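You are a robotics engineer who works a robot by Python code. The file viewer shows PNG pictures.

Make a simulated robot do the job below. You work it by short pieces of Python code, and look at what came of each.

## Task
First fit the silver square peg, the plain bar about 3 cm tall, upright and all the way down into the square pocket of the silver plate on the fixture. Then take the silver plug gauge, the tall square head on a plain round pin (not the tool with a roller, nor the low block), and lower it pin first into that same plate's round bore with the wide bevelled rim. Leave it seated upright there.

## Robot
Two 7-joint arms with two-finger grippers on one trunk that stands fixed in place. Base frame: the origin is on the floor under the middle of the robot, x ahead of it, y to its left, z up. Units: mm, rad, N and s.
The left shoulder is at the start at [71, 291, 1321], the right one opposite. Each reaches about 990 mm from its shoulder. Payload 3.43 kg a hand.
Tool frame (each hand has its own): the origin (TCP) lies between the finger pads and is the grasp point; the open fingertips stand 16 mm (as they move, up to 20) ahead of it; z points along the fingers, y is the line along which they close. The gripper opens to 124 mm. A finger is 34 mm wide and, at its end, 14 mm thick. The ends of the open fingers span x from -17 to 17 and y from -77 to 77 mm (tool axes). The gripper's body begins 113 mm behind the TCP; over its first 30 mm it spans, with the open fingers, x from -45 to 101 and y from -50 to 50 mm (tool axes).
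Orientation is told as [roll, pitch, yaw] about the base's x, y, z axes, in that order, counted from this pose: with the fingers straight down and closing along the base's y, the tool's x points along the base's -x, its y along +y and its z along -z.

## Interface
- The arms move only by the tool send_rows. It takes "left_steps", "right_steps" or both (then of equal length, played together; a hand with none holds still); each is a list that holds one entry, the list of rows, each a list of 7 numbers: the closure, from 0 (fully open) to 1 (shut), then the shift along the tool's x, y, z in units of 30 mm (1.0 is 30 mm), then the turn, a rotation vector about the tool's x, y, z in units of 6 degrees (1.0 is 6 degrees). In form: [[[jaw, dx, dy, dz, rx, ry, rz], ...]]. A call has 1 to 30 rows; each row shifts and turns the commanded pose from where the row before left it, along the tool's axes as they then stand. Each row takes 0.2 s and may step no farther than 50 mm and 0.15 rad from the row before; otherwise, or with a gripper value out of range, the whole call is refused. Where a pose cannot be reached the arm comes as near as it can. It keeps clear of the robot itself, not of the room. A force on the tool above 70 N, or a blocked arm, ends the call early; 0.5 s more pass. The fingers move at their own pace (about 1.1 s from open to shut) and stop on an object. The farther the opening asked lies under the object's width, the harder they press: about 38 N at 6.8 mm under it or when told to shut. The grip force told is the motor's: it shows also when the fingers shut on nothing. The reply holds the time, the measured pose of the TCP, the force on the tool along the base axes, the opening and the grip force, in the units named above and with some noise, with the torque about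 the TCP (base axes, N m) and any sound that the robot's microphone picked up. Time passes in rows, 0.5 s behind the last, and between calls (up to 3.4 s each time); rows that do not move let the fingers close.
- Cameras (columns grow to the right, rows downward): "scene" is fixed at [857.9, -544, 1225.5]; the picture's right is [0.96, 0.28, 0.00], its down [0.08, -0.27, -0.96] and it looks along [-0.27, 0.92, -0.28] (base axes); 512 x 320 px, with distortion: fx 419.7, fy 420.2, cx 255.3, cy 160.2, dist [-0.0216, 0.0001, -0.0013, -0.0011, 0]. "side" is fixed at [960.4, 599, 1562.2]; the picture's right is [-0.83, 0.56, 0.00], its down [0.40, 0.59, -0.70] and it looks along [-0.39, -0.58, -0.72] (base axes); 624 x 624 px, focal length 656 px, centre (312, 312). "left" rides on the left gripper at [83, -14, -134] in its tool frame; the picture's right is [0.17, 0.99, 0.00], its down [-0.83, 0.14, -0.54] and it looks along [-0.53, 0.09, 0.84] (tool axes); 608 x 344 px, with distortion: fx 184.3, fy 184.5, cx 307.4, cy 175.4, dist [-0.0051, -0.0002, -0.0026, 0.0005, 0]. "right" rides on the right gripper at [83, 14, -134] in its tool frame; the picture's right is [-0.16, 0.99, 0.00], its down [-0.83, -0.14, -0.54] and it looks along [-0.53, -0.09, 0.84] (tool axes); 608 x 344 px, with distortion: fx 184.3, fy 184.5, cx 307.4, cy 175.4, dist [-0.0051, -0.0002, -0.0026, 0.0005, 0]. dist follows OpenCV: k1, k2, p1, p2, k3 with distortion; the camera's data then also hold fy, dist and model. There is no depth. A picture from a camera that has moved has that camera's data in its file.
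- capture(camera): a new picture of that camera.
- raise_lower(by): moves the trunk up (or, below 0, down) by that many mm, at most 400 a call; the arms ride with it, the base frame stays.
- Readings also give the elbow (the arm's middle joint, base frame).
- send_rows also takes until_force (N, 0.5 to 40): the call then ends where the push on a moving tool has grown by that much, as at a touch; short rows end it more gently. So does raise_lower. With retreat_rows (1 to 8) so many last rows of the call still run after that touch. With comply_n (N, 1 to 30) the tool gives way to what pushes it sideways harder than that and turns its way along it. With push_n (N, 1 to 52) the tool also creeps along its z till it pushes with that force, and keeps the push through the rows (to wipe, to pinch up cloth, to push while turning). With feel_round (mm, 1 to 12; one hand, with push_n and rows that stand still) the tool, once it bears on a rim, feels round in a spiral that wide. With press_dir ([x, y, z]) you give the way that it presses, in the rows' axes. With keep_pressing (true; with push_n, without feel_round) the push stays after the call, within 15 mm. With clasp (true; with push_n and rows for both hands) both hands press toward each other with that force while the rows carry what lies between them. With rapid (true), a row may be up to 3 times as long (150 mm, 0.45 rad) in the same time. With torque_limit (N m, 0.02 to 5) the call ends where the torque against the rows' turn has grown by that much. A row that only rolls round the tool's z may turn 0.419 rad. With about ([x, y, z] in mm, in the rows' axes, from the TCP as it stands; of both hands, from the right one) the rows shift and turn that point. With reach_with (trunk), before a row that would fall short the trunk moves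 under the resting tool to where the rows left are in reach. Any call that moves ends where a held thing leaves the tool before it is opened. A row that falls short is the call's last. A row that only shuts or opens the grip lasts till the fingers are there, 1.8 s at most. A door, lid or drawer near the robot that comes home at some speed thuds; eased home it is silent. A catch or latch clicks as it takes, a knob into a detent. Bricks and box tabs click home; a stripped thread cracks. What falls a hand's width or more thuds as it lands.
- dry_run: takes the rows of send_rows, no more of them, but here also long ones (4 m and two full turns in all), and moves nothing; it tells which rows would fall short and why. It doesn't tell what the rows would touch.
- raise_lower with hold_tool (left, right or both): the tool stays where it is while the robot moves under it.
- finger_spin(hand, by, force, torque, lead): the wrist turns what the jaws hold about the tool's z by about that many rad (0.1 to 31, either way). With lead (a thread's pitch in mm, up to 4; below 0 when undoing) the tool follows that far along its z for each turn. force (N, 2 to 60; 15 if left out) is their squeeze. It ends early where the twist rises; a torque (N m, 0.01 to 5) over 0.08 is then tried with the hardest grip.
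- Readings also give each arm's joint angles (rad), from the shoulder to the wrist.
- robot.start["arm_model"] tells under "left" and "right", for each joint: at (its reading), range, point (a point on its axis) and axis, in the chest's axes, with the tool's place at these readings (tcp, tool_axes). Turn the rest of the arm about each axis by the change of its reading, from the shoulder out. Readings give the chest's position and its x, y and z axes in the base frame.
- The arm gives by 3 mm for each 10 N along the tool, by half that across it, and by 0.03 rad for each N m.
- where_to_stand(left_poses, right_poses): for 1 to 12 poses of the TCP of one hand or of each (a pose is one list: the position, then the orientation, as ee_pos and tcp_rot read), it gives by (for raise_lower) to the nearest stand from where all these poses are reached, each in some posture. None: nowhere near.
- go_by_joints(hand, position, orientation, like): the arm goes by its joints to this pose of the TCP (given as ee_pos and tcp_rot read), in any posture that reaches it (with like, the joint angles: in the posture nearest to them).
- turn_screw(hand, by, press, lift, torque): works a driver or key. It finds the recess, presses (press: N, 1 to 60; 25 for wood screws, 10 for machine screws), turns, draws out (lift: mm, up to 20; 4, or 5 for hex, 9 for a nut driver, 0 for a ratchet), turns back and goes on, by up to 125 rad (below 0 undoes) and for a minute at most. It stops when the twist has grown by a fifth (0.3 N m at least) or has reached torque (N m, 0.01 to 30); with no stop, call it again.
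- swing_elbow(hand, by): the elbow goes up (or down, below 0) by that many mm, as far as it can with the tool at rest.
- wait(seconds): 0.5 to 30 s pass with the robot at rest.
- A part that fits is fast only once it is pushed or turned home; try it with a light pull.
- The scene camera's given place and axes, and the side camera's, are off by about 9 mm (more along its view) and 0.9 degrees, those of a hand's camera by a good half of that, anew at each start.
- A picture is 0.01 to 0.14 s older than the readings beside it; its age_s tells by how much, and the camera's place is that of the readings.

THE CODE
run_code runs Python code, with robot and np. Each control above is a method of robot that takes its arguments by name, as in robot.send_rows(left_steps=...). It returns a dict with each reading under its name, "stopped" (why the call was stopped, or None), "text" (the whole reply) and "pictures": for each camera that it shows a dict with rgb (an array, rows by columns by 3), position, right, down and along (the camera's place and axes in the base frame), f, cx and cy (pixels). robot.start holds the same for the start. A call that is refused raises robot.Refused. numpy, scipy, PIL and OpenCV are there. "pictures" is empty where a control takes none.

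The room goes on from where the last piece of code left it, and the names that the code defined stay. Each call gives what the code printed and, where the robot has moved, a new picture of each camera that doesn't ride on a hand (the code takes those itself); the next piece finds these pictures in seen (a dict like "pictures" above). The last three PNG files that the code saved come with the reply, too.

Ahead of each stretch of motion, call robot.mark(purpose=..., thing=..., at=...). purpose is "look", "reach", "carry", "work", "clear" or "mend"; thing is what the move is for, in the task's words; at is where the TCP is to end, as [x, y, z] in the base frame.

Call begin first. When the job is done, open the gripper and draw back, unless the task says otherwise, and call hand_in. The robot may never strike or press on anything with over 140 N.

Request:
begin()

```text
The code runs in /workdir/runs/start0.
t: 0.0
left_ee_pos: [477.4, 339.2, 1128.1]
left_tcp_rot: [0.0, 0.0, 0.0]
left_wrist_force: [0.5, 0.8, -0.4]
left_moment: [0.02, 0.01, 0.0]
left_grip_width: 123.9
left_grasp_force: 0.2
left_joint angles: [2.608, 0.857, -1.953, 2.073, -1.459, 0.37, 2.733]
left_elbow: [303.2, 561.1, 1464.7]
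right_ee_pos: [511.7, -29.4, 1167.4]
right_tcp_rot: [-0.001, -0.001, -0.001]
right_wrist_force: [-0.1, -0.5, 0.8]
right_moment: [0.0, 0.0, 0.01]
right_grip_width: 123.8
right_grasp_force: 0.0
right_joint angles: [2.8, 0.014, -2.145, 1.707, -0.908, 0.707, -3.011]
right_elbow: [354.6, -266.3, 1580.0]
trunk travel left (down, up): [-475.0, 116.0]
chest position: [52.7, -0.2, 1330.0]
chest axes: [[0.9036, 0.0004, -0.4283], [-0.0004, 1.0, 0.0], [0.4283, 0.0002, 0.9036]]
at 0 s; pictures: scene, side
```

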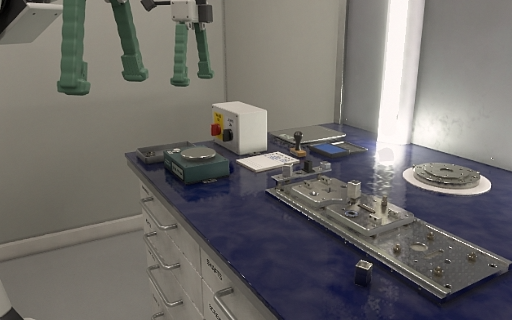

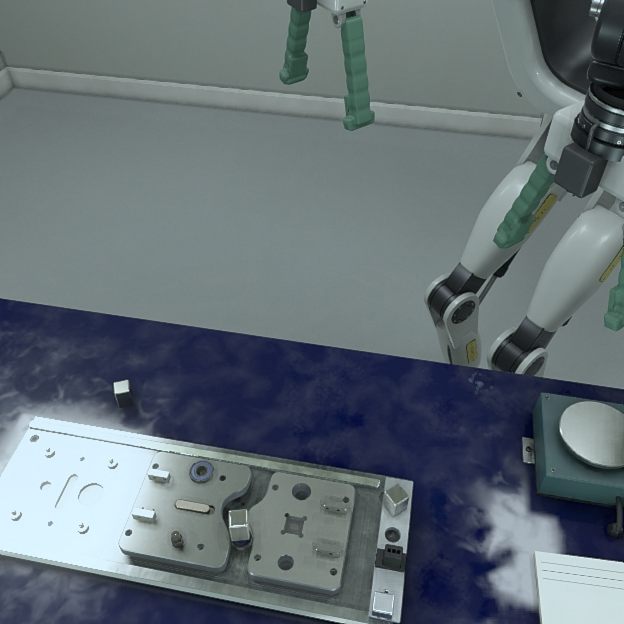

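```python
from PIL import Image
import cv2, json
print(robot.start.keys())
print({k:v for k,v in robot.start.items() if k not in ('pictures','text')})
P={}
for c in ['scene','side','left','right']:
    r=robot.capture(camera=c)
    p=r['pictures'][c]; P[c]=p
    print(c,{k:v for k,v in p.items() if k!='rgb'})
def crop(p,box,s,name):
    im=Image.fromarray(p['rgb'] if isinstance(p,dict) else p).crop(box)
    im=im.resize((im.width*s,im.height*s),Image.BICUBIC); im.save(name)
crop(P['side'],(90,360,430,624),4,'a.png')
crop(P['scene'],(250,140,512,310),5,'b.png')
im=np.vstack([P['left']['rgb'],P['right']['rgb']]); crop(im,(0,0,608,688),2,'c.png')
```

```text
dict_keys(['stopped', 'text', 't', 'left_ee_pos', 'left_tcp_rot', 'left_wrist_force', 'left_moment', 'left_grip_width', 'left_grasp_force', 'left_joint angles', 'left_elbow', 'right_ee_pos', 'right_tcp_rot', 'right_wrist_force', 'right_moment', 'right_grip_width', 'right_grasp_force', 'right_joint angles', 'right_elbow', 'trunk travel left (down, up)', 'chest position', 'chest axes', 'pictures', 'arm_model'])
{'stopped': None, 't': 0.0, 'left_ee_pos': [477.4, 339.2, 1128.1], 'left_tcp_rot': [0.0, 0.0, 0.0], 'left_wrist_force': [0.5, 0.8, -0.4], 'left_moment': [0.02, 0.01, 0.0], 'left_grip_width': 123.9, 'left_grasp_force': 0.2, 'left_joint angles': [2.608, 0.857, -1.953, 2.073, -1.459, 0.37, 2.733], 'left_elbow': [303.2, 561.1, 1464.7], 'right_ee_pos': [511.7, -29.4, 1167.4], 'right_tcp_rot': [-0.001, -0.001, -0.001], 'right_wrist_force': [-0.1, -0.5, 0.8], 'right_moment': [0.0, 0.0, 0.01], 'right_grip_width': 123.8, 'right_grasp_force': 0.0, 'right_joint angles': [2.8, 0.014, -2.145, 1.707, -0.908, 0.707, -3.011], 'right_elbow': [354.6, -266.3, 1580.0], 'trunk travel left (down, up)': [-475.0, 116.0], 'chest position':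 [52.7, -0.2, 1330.0], 'chest axes': [[0.9036, 0.0004, -0.4283], [-0.0004, 1.0, 0.0], [0.4283, 0.0002, 0.9036]], 'arm_model': {'left': {'at': [2.60805, 0.85713, -1.95302, 2.0731, -1.45997, 0.37018, 2.73371], 'range': [[-1.15192, 2.96706], [-0.40143, 2.56563], [-2.56563, 2.56563], [0.03491, 2.51327], [-1.46608, 1.46608], [-2.00713, 2.00713], [-3.00197, 3.00197]], 'point': [[20.0, 216.1, 0.0], [20.0, 291.0, 0.0], [58.4, 378.2, 65.1], [169.9, 562.4, 230.2], [309.0, 327.8, 277.6], [365.1, 339.4, 221.4], [388.7, 339.4, 171.7]], 'axis': [[0.0, -1.0, 0.0], [-0.861, 0.0, 0.5086], [-0.3329, -0.756, -0.5636], [0.6554, 0.2442, -0.7147], [-0.6182, -0.3701, -0.6934], [-0.3587, 0.9178, -0.1701], [-0.4283, 0.0001, 0.9036]], 'slides': [False, False, False, False, False, False, False], 'tcp': [470.1, 339.3, 0.1], 'tool_axes': [[-0.9036, -0.0003, -0.4283], [-0.0002, 1.0, -0.0002], [0.4283, -0.0001, -0.9036]]}, 'right': {'at': [2.79933, 0.01379, -2.14431, 1.70658, -0.90809, 0.70668, -3.00999], 'range': [[-1.15192, 2.96706], [-0.40143, 2.56563], [-2.56563, 2.56563], [0.03491, 2.51327], [-1.46608, 1.46608], [-2.00713, 2.00713], [-3.00197, 3.00197]], 'point': [[20.0, -216.0, 0.0], [20.0, -291.0, 0.0], [58.8, -292.6, 108.7], [165.7, -269.3, 356.9], [306.4, -36.8, 304.4], [379.2, -29.9, 271.5], [402.8, -29.9, 221.8]], 'axis': [[0.0, -1.0, 0.0], [0.942, 0.0, -0.3357], [0.3357, -0.0137, 0.9419], [-0.7888, 0.5425, 0.289], [0.4023, 0.1002, 0.91], [-0.1189, 0.9913, -0.0565], [0.4291, -0.0001, -0.9032]], 'slides': [False, False, False, False, False, False, False], 'tcp': [484.4, -29.9, 50.2], 'tool_axes': [[-0.9032, -0.0004, -0.4291], [-0.0003, 1.0, -0.0002], [0.4291, -0.0001, -0.9032]]}}}
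scene {'position': array([ 857.9, -544. , 1225.5]), 'right': array([0.9597, 0.2811, 0.    ]), 'down': array([ 0.0786, -0.2683, -0.9601]), 'along': array([-0.2699,  0.9214, -0.2795]), 'f': 419.7, 'cx': 255.3, 'cy': 160.2, 'fy': 420.2, 'dist': array([-0.0216,  0.0001, -0.0013, -0.0011,  0.    ]), 'model': 'radial', 'age_s': 0.111}
side {'position': array([ 960.4,  599. , 1562.2]), 'right': array([-0.8256,  0.5643,  0.    ]), 'down': array([ 0.4047,  0.5922, -0.6968]), 'along': array([-0.3932, -0.5753, -0.7173]), 'f': 655.8, 'cx': 312.0, 'cy': 312.0, 'age_s': 0.082}
left {'position': array([ 394.9,  324.8, 1263.3]), 'right': array([-0.1657,  0.9862, -0.0014]), 'down': array([0.831 , 0.1403, 0.5383]), 'along': array([ 0.531 ,  0.088 , -0.8427]), 'f': 184.3, 'cx': 307.4, 'cy': 175.4, 'fy': 184.5, 'dist': array([-0.0051, -0.0002, -0.0026,  0.0005,  0.    ]), 'model': 'radial', 'age_s': 0.023}
right {'position': array([ 428.4,  -15.4, 1300.8]), 'right': array([ 1.655e-01,  9.862e-01, -6.000e-04]), 'down': array([ 0.8297, -0.139 ,  0.5406]), 'along': array([ 0.5331, -0.09  , -0.8413]), 'f': 184.3, 'cx': 307.4, 'cy': 175.4, 'fy': 184.5, 'dist': array([-0.0051, -0.0002, -0.0026,  0.0005,  0.    ]), 'model': 'radial', 'age_s': 0.016}
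at 0 s; pictures: a.png, b.png, c.png
```

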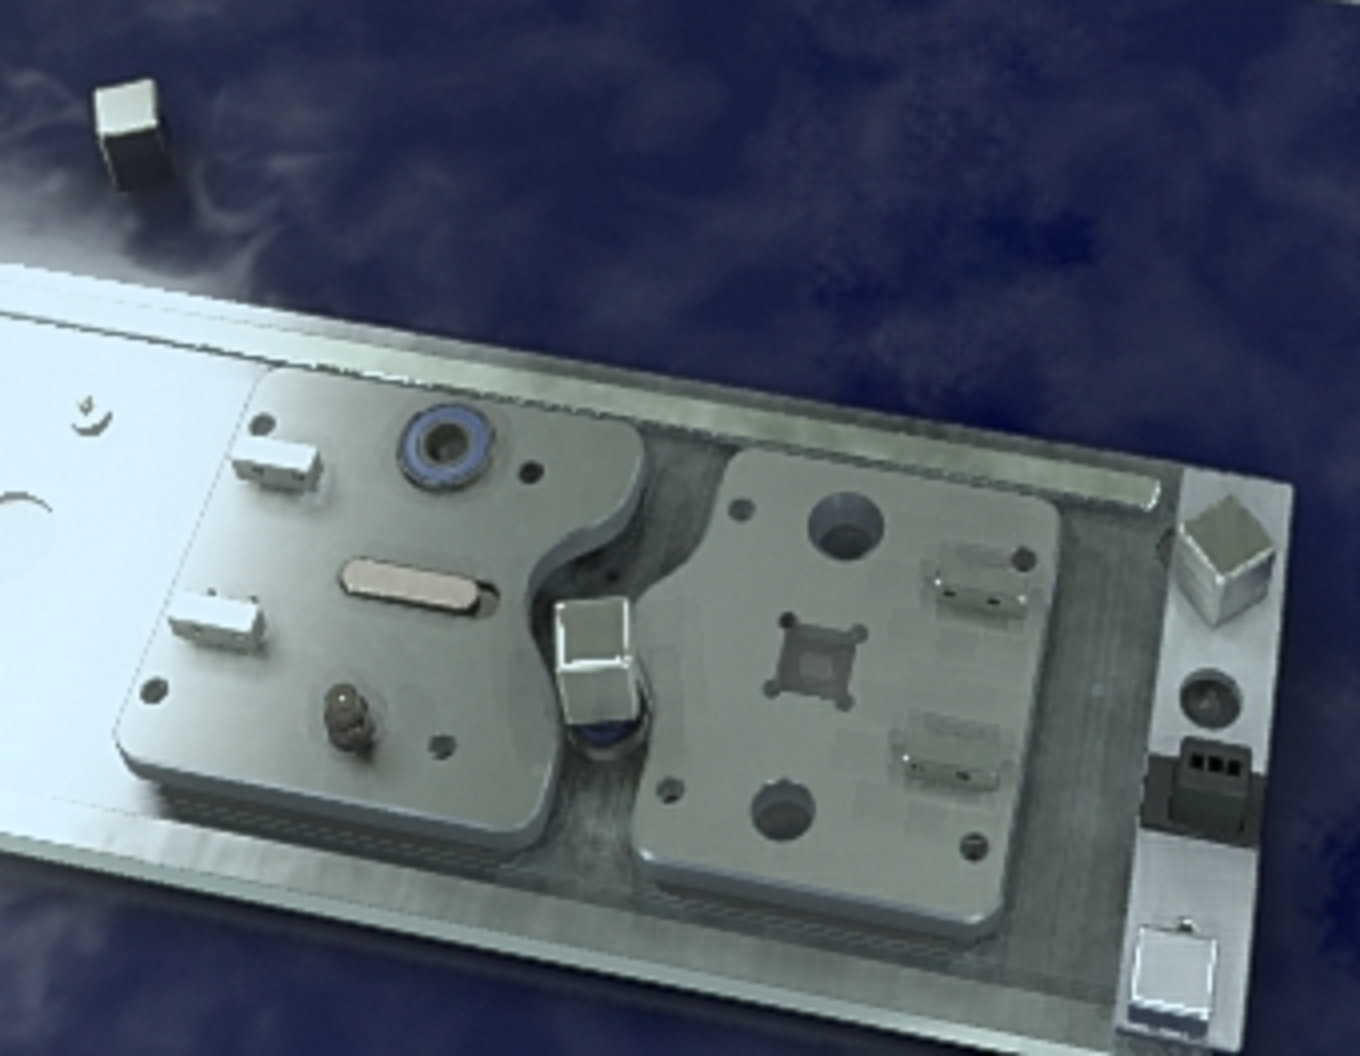

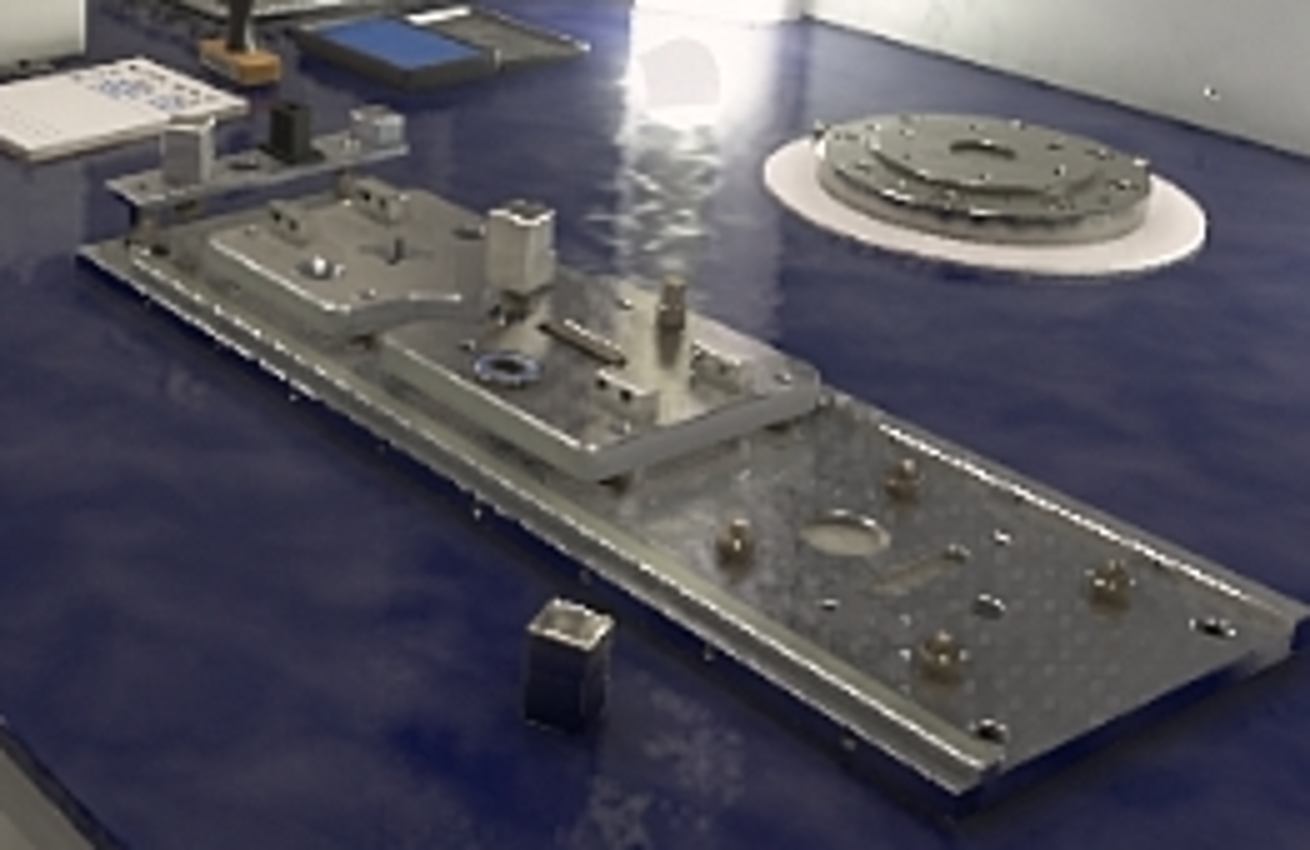

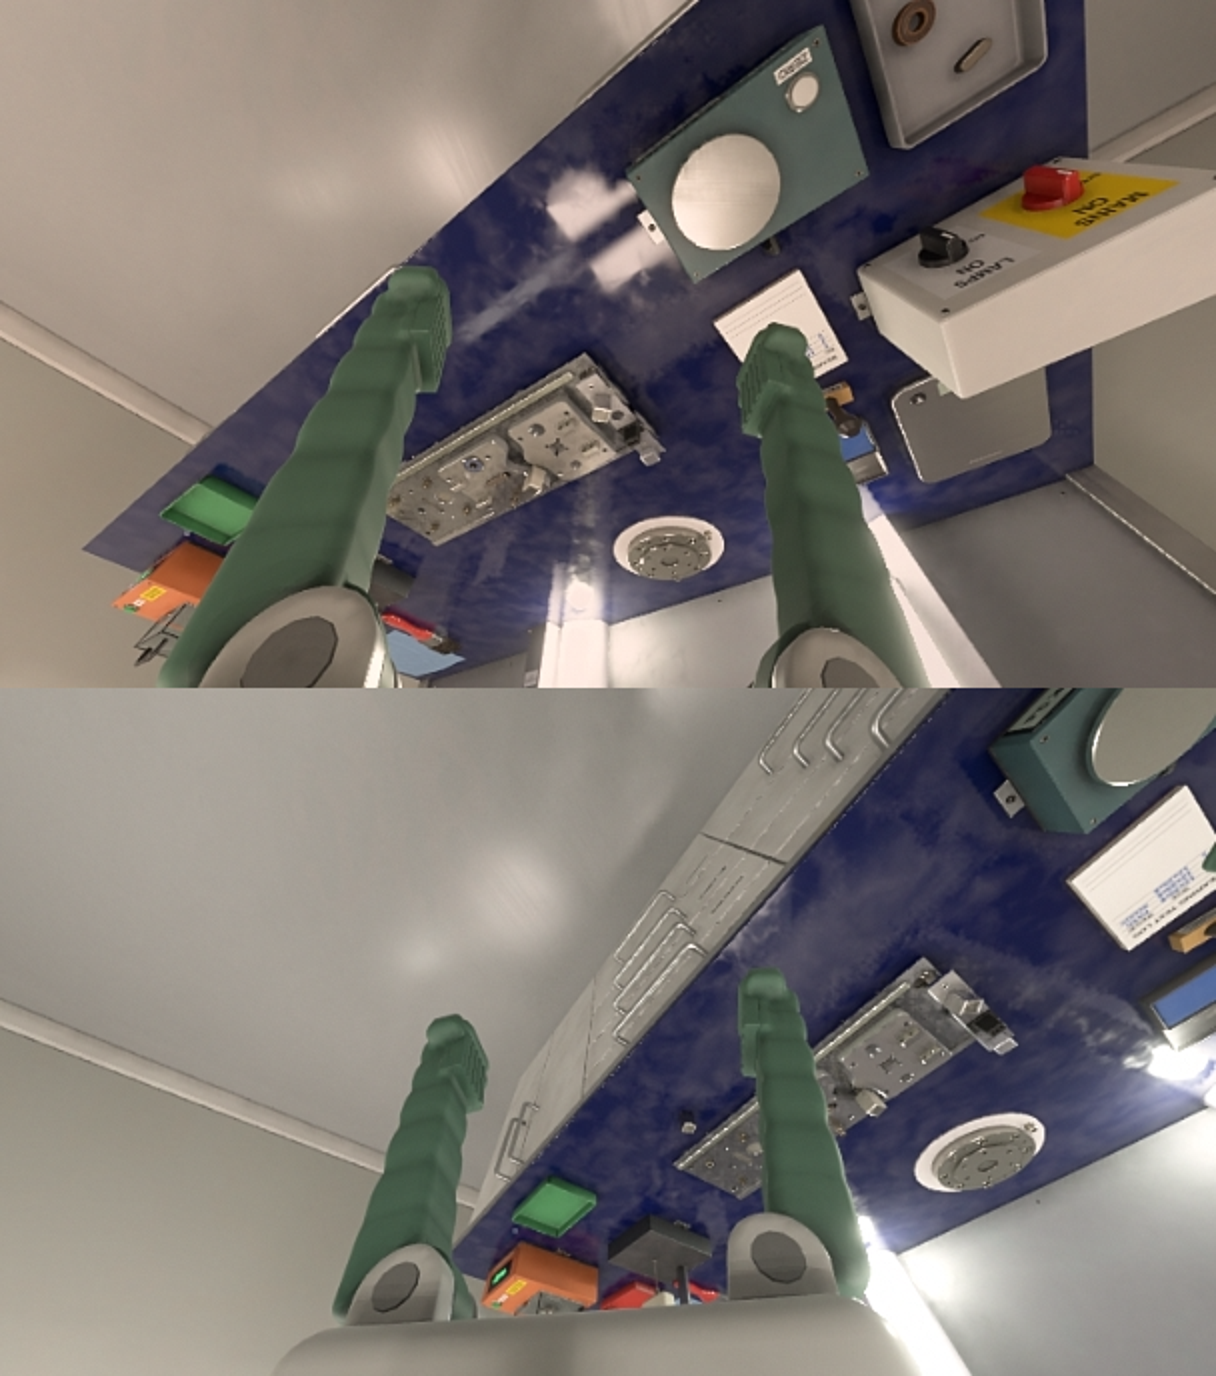

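```python
def avg(c,n=8):
    ims=[];
    for i in range(n):
        p=robot.capture(camera=c)['pictures'][c]; ims.append(p['rgb'].astype(float))
    p=dict(p); p['rgb']=np.clip(np.mean(ims,0)+.5,0,255).astype(np.uint8); p['flt']=np.mean(ims,0); return p
def KD(p):
    K=np.array([[p['f'],0,p['cx']],[0,p.get('fy',p['f']),p['cy']],[0,0,1.]]); D=np.array(p.get('dist',np.zeros(5)),float); return K,D
def Rc(p):
    R=np.array([p['right'],p['down'],p['along']],float); u,s,v=np.linalg.svd(R); return u@v
def ray(p,uv):
    K,D=KD(p); x=cv2.undistortPoints(np.array([[uv]],float),K,D)[0,0]
    d=Rc(p).T@np.array([x[0],x[1],1]); return np.array(p['position'],float),d/np.linalg.norm(d)
def proj(p,X):
    K,D=KD(p); X=np.atleast_2d(np.array(X,float)); Xc=(X-p['position'])@Rc(p).T
    return cv2.projectPoints(Xc,np.zeros(3),np.zeros(3),K,D)[0][:,0]
def tri(obs):
    A=np.zeros((3,3));b=np.zeros(3)
    for p,uv in obs:
        o,d=ray(p,uv);M=np.eye(3)-np.outer(d,d);A+=M;b+=M@o
    X=np.linalg.solve(A,b); return X,[np.round(proj(p,X)[0]-uv,1) for p,uv in obs]
def onz(p,uv,z):
    o,d=ray(p,uv); return o+d*(z-o[2])/d[2]
from PIL import ImageDraw
def zoom(p,box,s,name=None,pts=None,step=10,gain=1.0,gamma=1.0):
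    a=p['flt'] if 'flt' in p else p['rgb'].astype(float)
    a=np.clip(255*(a*gain/255)**gamma,0,255).astype(np.uint8)
    im=Image.fromarray(a).crop(box); im=im.resize((im.width*s,im.height*s),Image.BICUBIC)
    d=ImageDraw.Draw(im)
    for u in range((box[0]//step+1)*step,box[2],step):
        x=(u-box[0]+.5)*s; d.line([x,0,x,8],fill=(255,255,0)); d.text((x-8,9),str(u),fill=(255,255,0))
    for v in range((box[1]//step+1)*step,box[3],step):
        y=(v-box[1]+.5)*s; d.line([0,y,8,y],fill=(255,255,0)); d.text((10,y-5),str(v),fill=(255,255,0))
    if pts is not None:
        for u,v in pts:
            x=(u-box[0]+.5)*s;y=(v-box[1]+.5)*s; d.ellipse([x-2,y-2,x+2,y+2],fill=(255,0,0))
    if name: im.save(name)
    return im
for c in P: P[c]=avg(c)
P0=dict(P)
zoom(P['side'],(240,460,420,624),7,'a.png')
zoom(P['scene'],(260,150,400,240),10,'b.png')
zoom(P['left'],(215,165,340,265),10,'c.png')
```

```text
at 0 s; pictures: a.png, b.png, c.png
```

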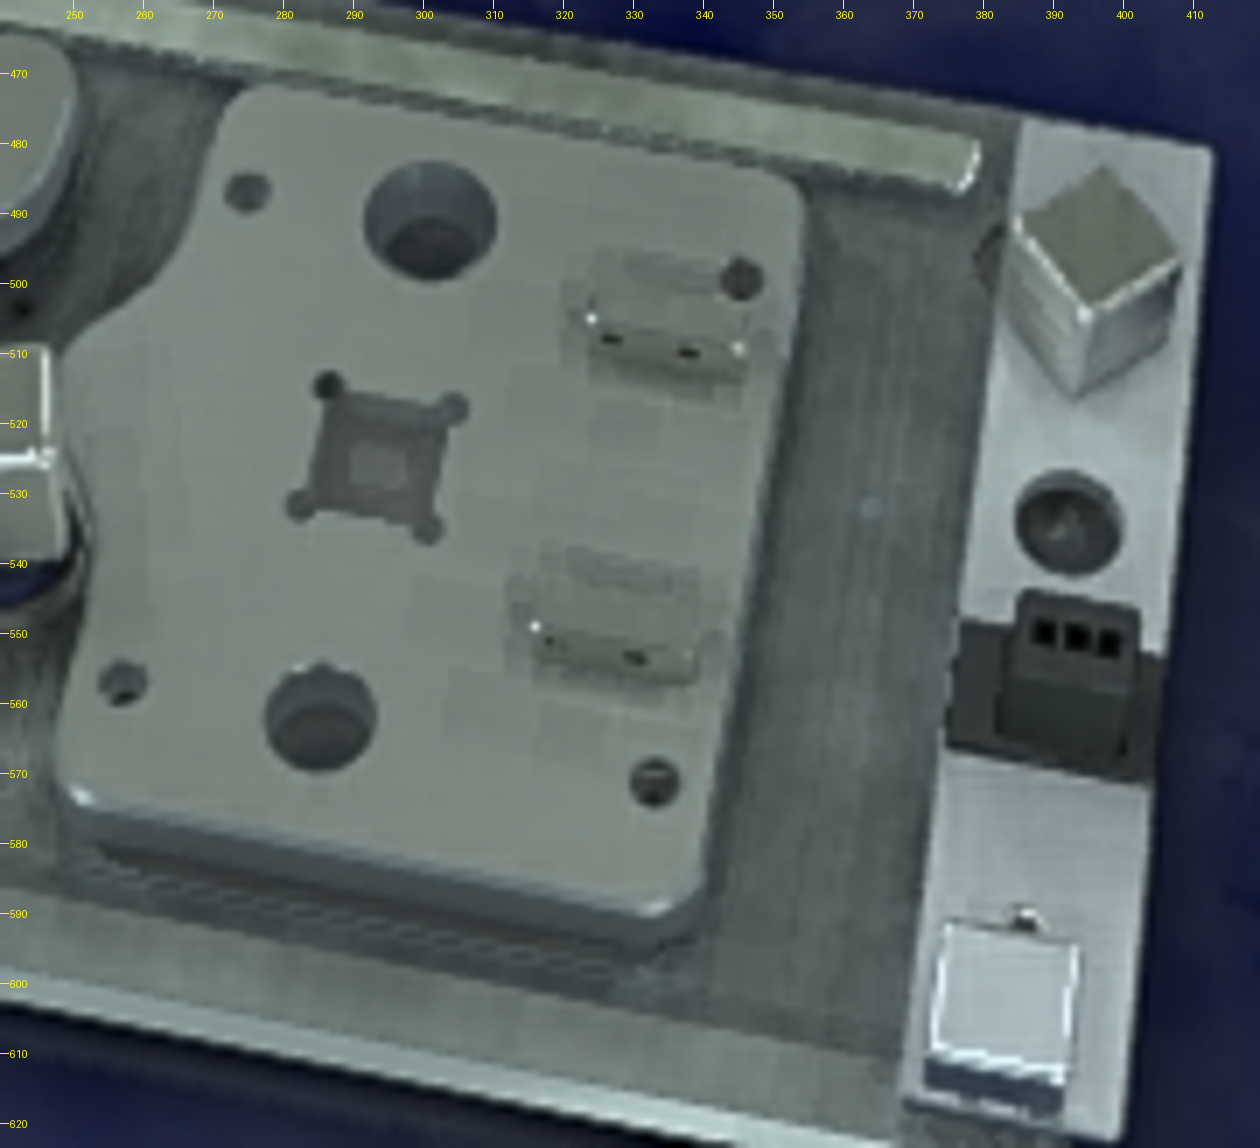

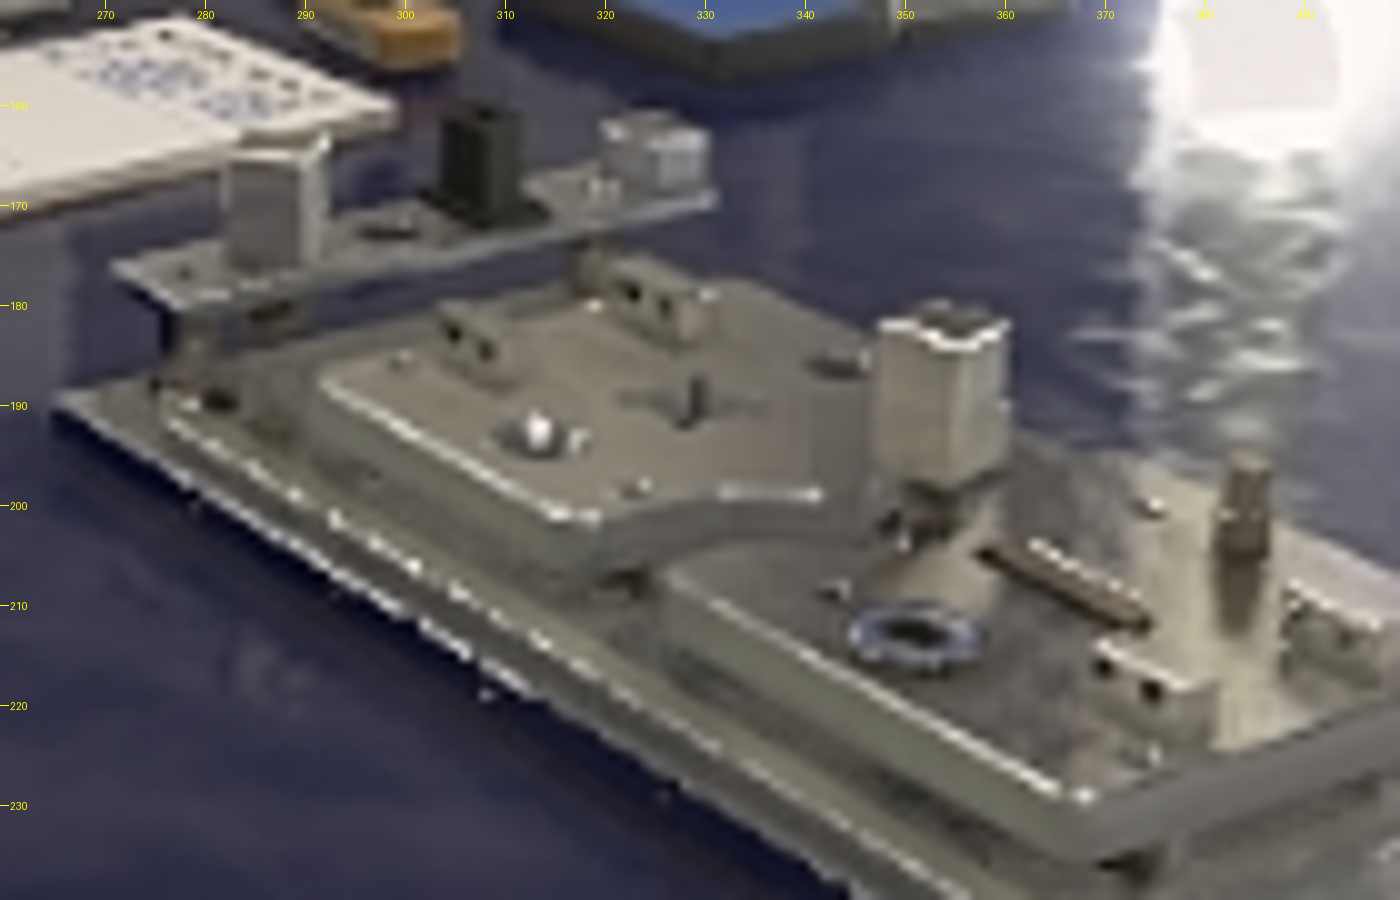

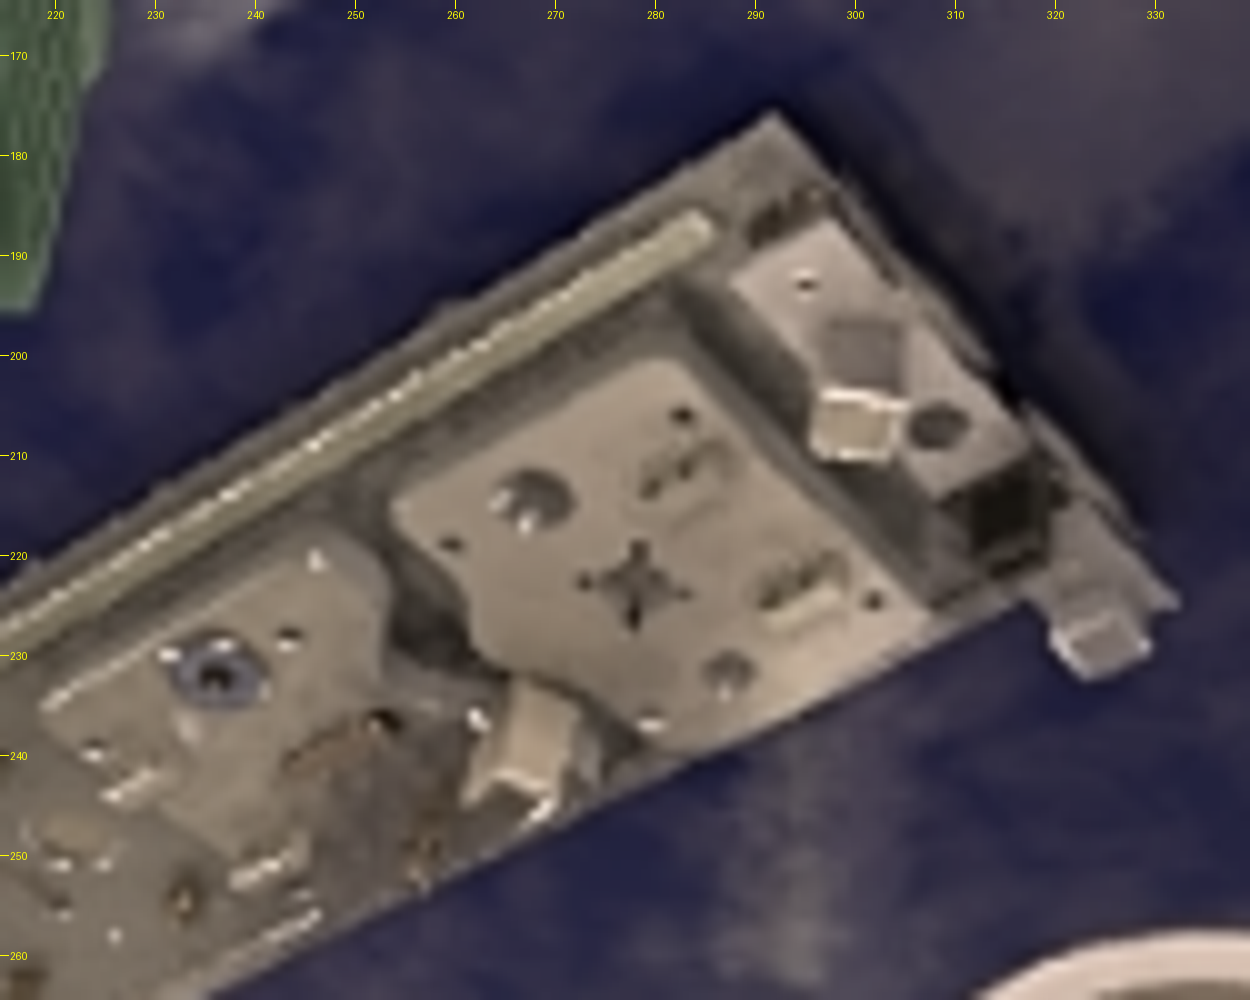

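```python
zoom(P['right'],(330,125,520,260),7,'a.png')
a=zoom(P['scene'],(345,250,385,295),14,step=5); b=zoom(P['side'],(102,370,147,415),14,step=5); c=zoom(P['right'],(330,200,360,230),20,step=5)
im=Image.new('RGB',(a.width+b.width+c.width,640)); im.paste(a,(0,0)); im.paste(b,(a.width,0)); im.paste(c,(a.width+b.width,0)); im.save('b.png')
S,D,L,R=P['scene'],P['side'],P['left'],P['right']
print('pocket',tri([(D,(293.2,525)),(S,(328.8,189.7)),(L,(278,223))]))
print('bore',tri([(D,(300.8,491)),(S,(313.6,193)),(L,(267.7,214.3))]))
print('bore2',tri([(D,(285.2,562)),(S,(343.5,186)),(L,(287.3,231.7))]))
print('gauge top',tri([(D,(396,494)),(S,(287,164)),(L,(300,207))]))
print('bearing',tri([(D,(201.3,470.8)),(S,(351,212.8)),(L,(236.2,231.7))]))
```

```text
pocket (array([783.03111894, 314.25738044, 908.229979  ]), [array([  5.5, -12.1]), array([5.4, 2.4]), array([ 2.4, -0.2])])
bore (array([754.36842233, 284.9224737 , 908.18126822]), [array([  4.8, -11.8]), array([5.3, 2.5]), array([ 2.5, -0.4])])
bore2 (array([812.02419365, 343.62897326, 909.7132229 ]), [array([  5.8, -12.9]), array([5.5, 2.2]), array([ 2.5, -0.2])])
gauge top (array([682.58967581, 360.28285948, 942.7051087 ]), [array([  5.8, -13.2]), array([5.9, 2.8]), array([ 2.1, -0.7])])
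bearing (array([835.4719958 , 201.349231  , 909.48184611]), [array([  4.1, -10.4]), array([5. , 1.9]), array([ 2.8, -0.5])])
at 0 s; pictures: a.png, b.png
```

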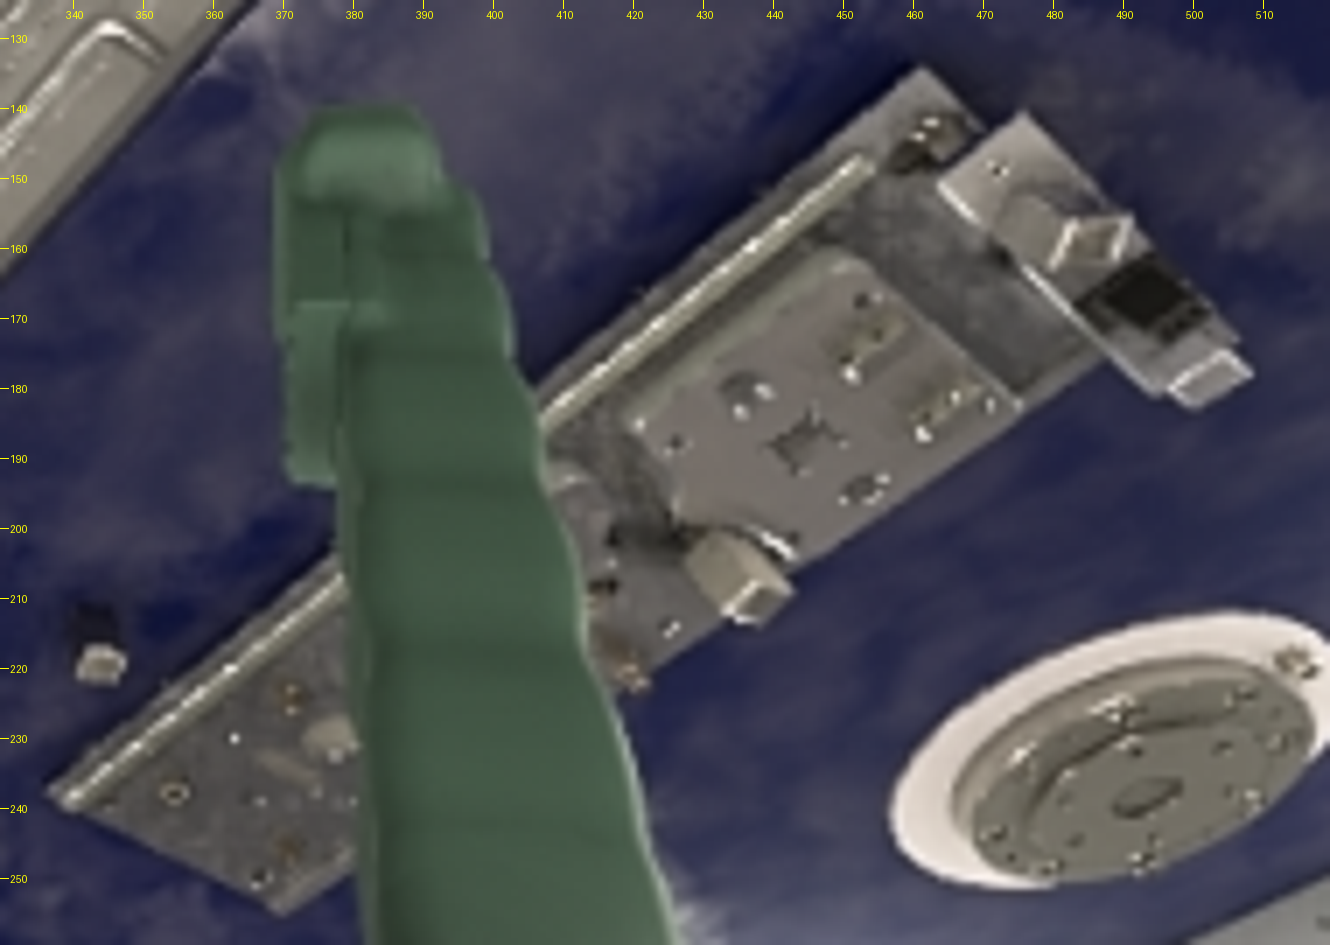

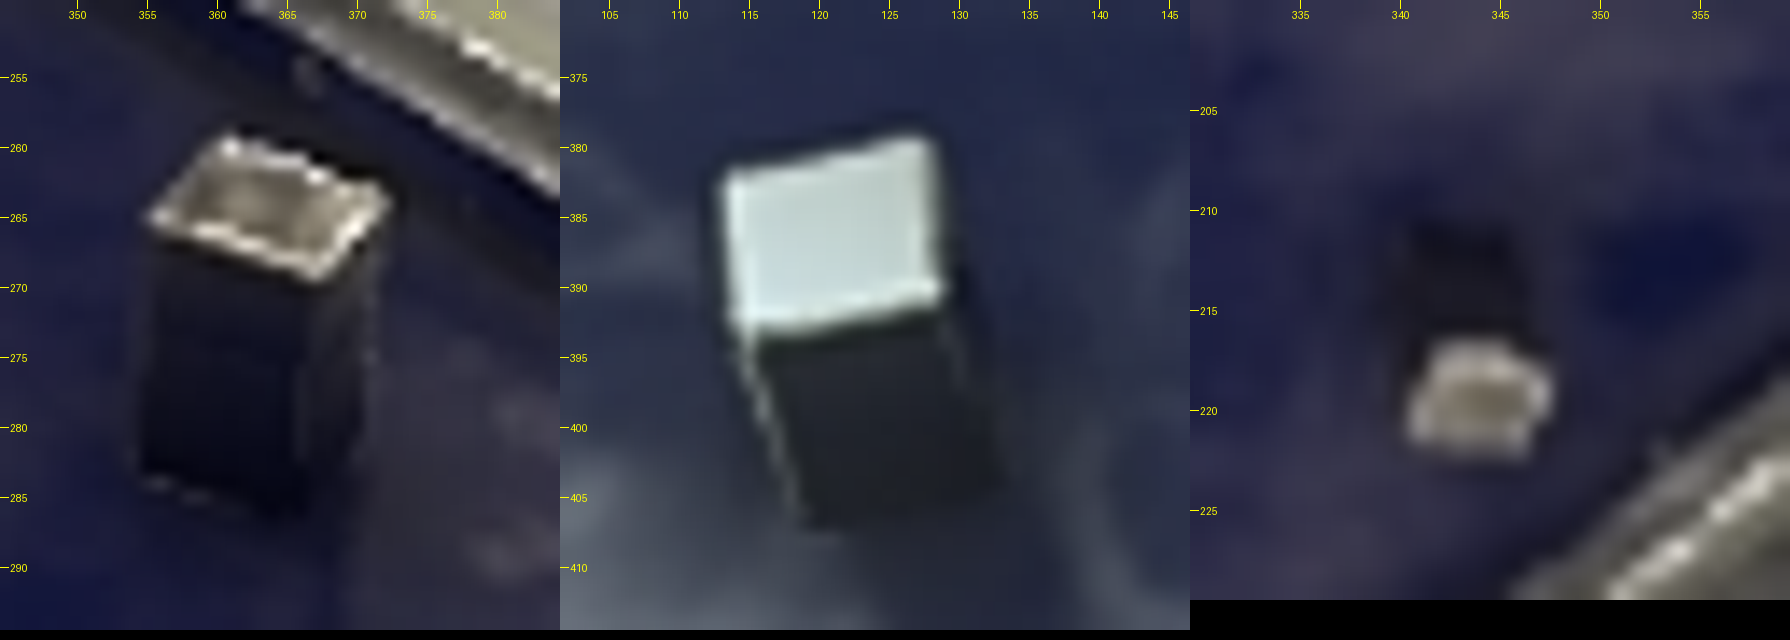

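```python
from scipy.optimize import least_squares
from scipy.spatial.transform import Rotation as Rot
def adj(p,v):
    # v: shift (cam axes, mm) and rotation (cam axes, rad)
    R=Rc(p); q=dict(p); q['position']=np.array(p['position'],float)+R.T@v[:3]
    R2=(R.T@Rot.from_rotvec(v[3:]).as_matrix()).T; q['right'],q['down'],q['along']=R2; return q
V={'S':(S,'scene'),'D':(D,'side'),'L0':(L,'left'),'R0':(R,'right')}
OBS={'pocket':{'D':(293.2,525),'S':(328.8,189.7),'L0':(278,223),'R0':(444.2,187.7)},
'bore':{'D':(300.8,491),'S':(313.6,193),'L0':(267.7,214.3),'R0':(436,180.5)},
'bore2':{'D':(285.2,562),'S':(343.5,186),'L0':(287.3,231.7),'R0':(452.8,194.3)},
'gtop':{'D':(396,494),'S':(287,164),'L0':(300,207),'R0':(485.5,159)},
'bearing':{'D':(201.3,470.8),'S':(351,212.8),'L0':(236.2,231.7)},
'pegtop':{'D':(121,386.3),'S':(363.7,264.3),'R0':(343.8,219.4)},
'h1':{'D':(274.7,486.8),'S':(323,198.5),'L0':(259.6,218.9),'R0':(426,187.7)},
'h2':{'D':(345.3,499.3),'S':(299.7,185.5),'L0':(282.7,206),'R0':(452.5,167.5)},
'h3':{'D':(332.8,571.2),'L0':(301.8,224.5),'R0':(471,182.3)},
'roltop':{'D':(238,517.5),'S':(353.8,181.8),'L0':(265.5,243.8),'R0':(437.7,210.3)},
'lowtop':{'D':(383,602),'S':(325,162.3),'L0':(324.5,229),'R0':(502.3,178.3)},
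'rackc':{'D':(412.7,480.5),'S':(270.5,176),'L0':(297.5,186.3),'R0':(475.7,140.7)},
'rackc2':{'D':(385.3,476.5),'S':(277.5,180),'L0':(287.5,192.7),'R0':(463.5,151)},
'basec':{'S':(264.5,189.7),'L0':(291.7,175.5),'R0':(461.3,134)},
}
SIG={'scene':(9,.9),'side':(9,.9),'left':(5,.5),'right':(5,.5)}
def bundle(V,OBS,sig=.5,extra=None):
    cams=sorted({c for p,c in V.values()}); names=list(OBS)
    X0=[tri([(V[k][0],uv) for k,uv in OBS[n].items()])[0] for n in names]
    def f(x):
        cv={c:x[6*i:6*i+6] for i,c in enumerate(cams)}; X=x[6*len(cams):].reshape(-1,3)
        Q={k:adj(p,cv[c]) for k,(p,c) in V.items()}; r=[]
        for n,Xi in zip(names,X):
            for k,uv in OBS[n].items(): r+=list((proj(Q[k],Xi)[0]-uv)/sig)
        for c in cams: r+=list(cv[c][:3]/(SIG[c][0]/1.5))+list(cv[c][3:]/np.radians(SIG[c][1]/1.5))
        if extra: r+=list(extra(dict(zip(names,X))))
        return np.array(r)
    s=least_squares(f,np.r_[np.zeros(6*len(cams)),np.ravel(X0)],x_scale='jac')
    cv={c:s.x[6*i:6*i+6] for i,c in enumerate(cams)}; X=dict(zip(names,s.x[6*len(cams):].reshape(-1,3)))
    cov=np.linalg.inv(s.jac.T@s.jac); sd=np.sqrt(np.diag(cov))[6*len(cams):].reshape(-1,3)
    print('rms',np.sqrt(np.mean(s.fun**2)))
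    for c in cams: print(c,np.round(cv[c][:3],1),np.round(np.degrees(cv[c][3:]),2))
    for n,e in zip(names,sd): print(n,np.round(X[n],1),np.round(e,1))
    return cv,X
CV,X=bundle(V,OBS,extra=lambda X:[(X[n][2]-X['pocket'][2])/.3 for n in ['bore','bore2','h1','h2','h3']])
Dq=adj(D,CV['side']); Sq=adj(S,CV['scene'])
def sq(p,uvs,z):
    Q=np.array([onz(p,uv,z) for uv in uvs]); e=np.roll(Q,-1,0)-Q
    print(np.round(Q.mean(0),1),np.round(np.linalg.norm(e,axis=1),1),np.round(np.degrees(np.arctan2(e[:,1],e[:,0]))%90,1))
sq(Dq,[(113,381.8),(128,379),(129,391),(113.8,393.8)],X['pegtop'][2])
sq(Sq,[(355,265),(360.5,259.3),(372.5,263.5),(367.3,269.6)],X['pegtop'][2])
sq(Dq,[(286.3,514.5),(304.3,517.7),(300.5,535),(282.2,531.7)],X['pocket'][2])
sq(Dq,[(384,491.5),(397.3,483),(408.3,496.3),(394.5,505)],X['gtop'][2])
```

```text
rms 0.5323882330313119
left [-0.3 -0.3  7.1] [ 0.33  0.29 -0.18]
right [-1.2 -0.1 -6.7] [-0.11  0.19  0.12]
scene [3.4 1.2 2. ] [-0.98  0.93  0.48]
side [ 0.6 -4.3 -0.8] [ 0.15 -0.25 -0.11]
pocket [790.5 310.8 896.5] [3.2 3.  3.9]
bore [761.4 281.7 896.5] [3.1 2.9 3.9]
bore2 [819.7 340.5 896.5] [3.4 3.  3.9]
gtop [689.6 358.  931.4] [3.  3.  3.8]
bearing [842.7 196.8 898.5] [3.3 3.  3.9]
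pegtop [870.5  25.8 893.7] [3.4 3.2 3.8]
h1 [783.  260.4 896.3] [3.2 2.9 3.9]
h2 [725.9 317.7 896.4] [3.1 2.9 3.9]
h3 [784.2 376.5 896.6] [3.3 3.1 3.9]
roltop [841.7 285.3 928.5] [3.3 2.9 3.8]
lowtop [767.2 435.  918.1] [3.3 3.2 4. ]
rackc [652.4 345.2 904. ] [3. 3. 4.]
rackc2 [674.7 323.9 904.1] [3.  2.9 4. ]
basec [643.4 329.1 875.4] [3.  3.  4.3]
[870.6  25.6 893.7] [19.1 20.2 19.1 20.1] [69.8 70.6 69.4 70.7]
[870.8  25.6 893.7] [20.  19.3 20.3 19.6] [68.5 66.1 69.4 65.1]
[790.3 310.7 896.5] [20.1 20.2 20.1 20.2] [45.1 44.8 45.2 44.9]
[689.7 357.8 931.4] [18.2 18.8 18.5 18.5] [89.6 89.  88.7 88. ]
at 0 s; pictures: none, as the robot has not moved
```

```python
d=np.radians
poses=[[870,26,895,0,0,d(-20)],[870,26,980,0,0,d(-20)],[790,311,915,0,0,d(-45)],[790,311,980,0,0,d(-45)],[690,358,930,0,0,0],[690,358,990,0,0,0],[761,282,925,0,0,d(20)]]
for ps in [poses,poses[:1],poses[2:]]:
    try: print(robot.where_to_stand(left_poses=ps)['text'])
    except Exception as e: print(e)
for yaw in (-20,70):
    print(robot.where_to_stand(right_poses=[[870,26,895,0,0,d(yaw)],[790,311,915,0,0,d(45)]])['text'])
def Rtool(rpy): return Rot.from_euler('xyz',rpy).as_matrix()@np.diag([-1.,1,-1])
def rows_to(p0,R0,p1,R1,n,jaw):
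    rows=[];p=np.array(p0,float);R=R0.copy(); rv=Rot.from_matrix(R0.T@R1).as_rotvec()/n; dp=(np.array(p1,float)-p)/n
    for i in range(n):
        rows.append([jaw]+list(R.T@dp/30)+list(rv/d(6))); R=R@Rot.from_rotvec(rv).as_matrix()
    return rows
st=robot.start
r=robot.dry_run(left_steps=[rows_to(st['left_ee_pos'],Rtool(st['left_tcp_rot']),[870,26,960],Rtool([0,0,d(-20)]),12,0)]); print(r['text'])
```

```text
by: None
by: None
by: None
by: None
by: None
left hand would fall short: row 9, 10, 11, 12 (row 9: joint 3 at its end (1 is at the shoulder); short by 40.0 mm and 0.017 rad; no clear posture reaches the last pose from here; with reach_with the robot looks for a place from which the rows are in reach)
at 0 s; pictures: scene, side
```

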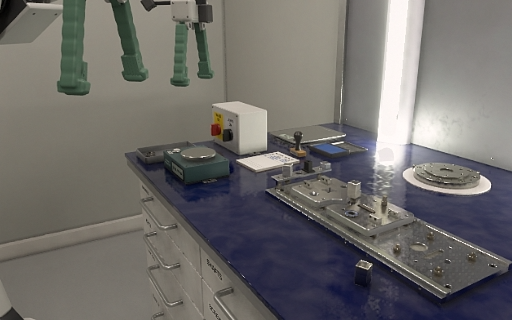

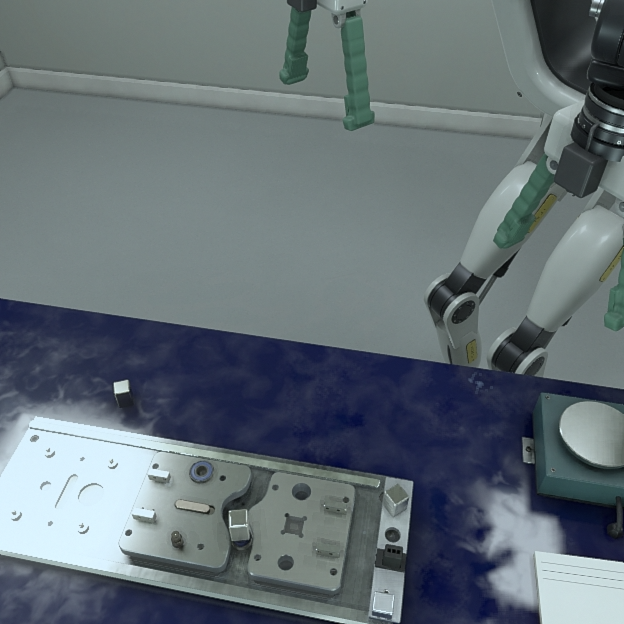

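```python
def wts(hand,ps):
    r=robot.where_to_stand(**{hand+'_poses':[list(map(float,p)) for p in ps]}); return r.get('by',r['text'])
for nm,p in [('peg',[870,26,895]),('pocket',[790,311,915]),('gauge',[690,358,930]),('bore',[761,282,925])]:
    for hand in ['left','right']:
        out=[]
        for pitch in (0,-15,-30,-45):
            out.append((pitch,[wts(hand,[p+[0,d(pitch),d(y)]]) for y in (-45,-20,0,45)]))
        print(nm,hand,out)
```

```text
peg left [(0, [None, None, None, None]), (-15, [None, None, None, None]), (-30, [-400.0, -300.0, -200.0, None]), (-45, [-400.0, -400.0, -400.0, None])]
peg right [(0, [None, None, None, None]), (-15, [None, None, None, None]), (-30, [None, None, None, -300.0]), (-45, [None, None, -400.0, -400.0])]
pocket left [(0, [-100.0, -100.0, -100.0, -100.0]), (-15, [-300.0, -300.0, -300.0, -300.0]), (-30, [-300.0, -100.0, -100.0, -200.0]), (-45, [-200.0, -100.0, 0.0, -200.0])]
pocket right [(0, [None, None, None, None]), (-15, [None, None, None, None]), (-30, [None, None, None, None]), (-45, [None, None, None, None])]
gauge left [(0, [-200.0, -200.0, -200.0, -200.0]), (-15, [-100.0, 0.0, 0.0, 0.0]), (-30, [0.0, 0.0, 0.0, 0.0]), (-45, [0.0, 0.0, 0.0, 0.0])]
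gauge right [(0, [None, None, None, None]), (-15, [None, None, None, None]), (-30, [None, None, None, None]), (-45, [None, None, None, None])]
bore left [(0, [-300.0, -300.0, -300.0, -300.0]), (-15, [-300.0, -200.0, -200.0, -200.0]), (-30, [-100.0, -100.0, 0.0, -100.0]), (-45, [-100.0, 0.0, 0.0, -100.0])]
bore right [(0, [None, None, None, None]), (-15, [None, None, None, None]), (-30, [None, None, None, None]), (-45, [None, None, None, None])]
at 0 s; pictures: scene, side
```

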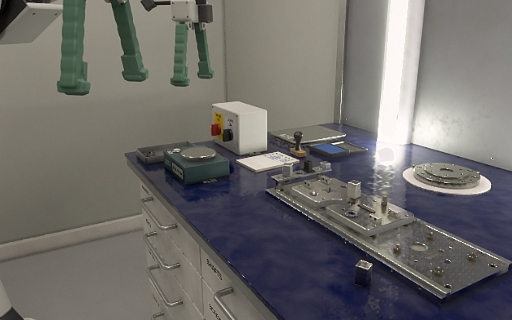

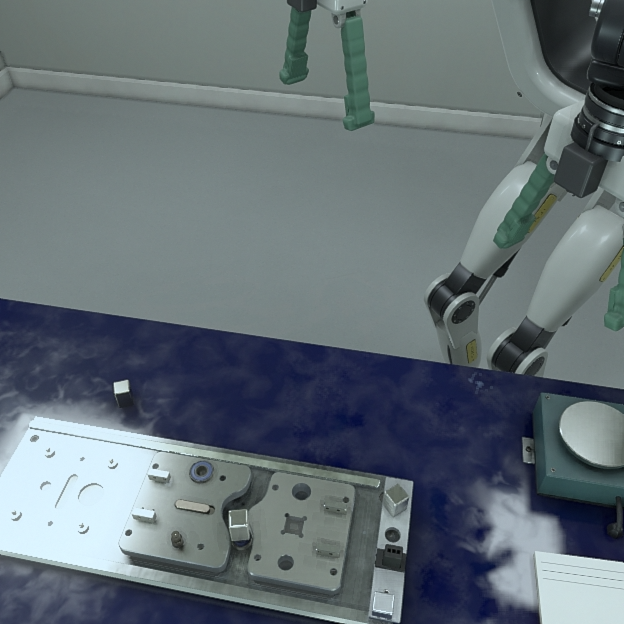

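```python
AM=robot.start['arm_model']['left']
at=np.array(AM['at']); rng=np.array(AM['range']); PT=np.array(AM['point']); AX=np.array(AM['axis']); AX/=np.linalg.norm(AX,axis=1)[:,None]
CA=np.array(st['chest axes']).T; CP=np.array(st['chest position'])
TA=np.array(AM['tool_axes']).T
print(CA@np.array(AM['tcp'])+CP, np.round(CA@TA,3), np.round(CA.T@np.array(AM['tcp'])+CP,1), np.round(CA.T@TA,3),np.round(CA.T@TA.T,3))
for pitch in (-20,-25,-30,-35,-40):
    ps=[[870,26,893,0,d(pitch),d(-20)],[850,33,950,0,d(pitch),d(-20)],[790,311,915,0,d(pitch),d(-45)],[790,311,970,0,d(pitch),d(-45)]]
    print(pitch,wts('left',ps[:1]),wts('left',ps[:2]),wts('left',ps[2:]),wts('left',ps))
```

```text
[ 477.38947  339.28806 1128.74653] [[-1.    -0.001  0.   ]
 [-0.001  1.    -0.   ]
 [-0.    -0.    -1.   ]] [ 477.6  338.9 1531.5] [[-0.633  0.     0.774]
 [ 0.     1.    -0.   ]
 [-0.774 -0.    -0.633]] [[-1.  0. -0.]
 [ 0.  1. -0.]
 [-0. -0. -1.]]
-20 None None -300.0 None
-25 -200.0 -200.0 -300.0 -200.0
-30 -300.0 -300.0 -300.0 -300.0
-35 -400.0 -300.0 -200.0 -300.0
-40 -400.0 -300.0 -200.0 -300.0
at 0 s; pictures: scene, side
```

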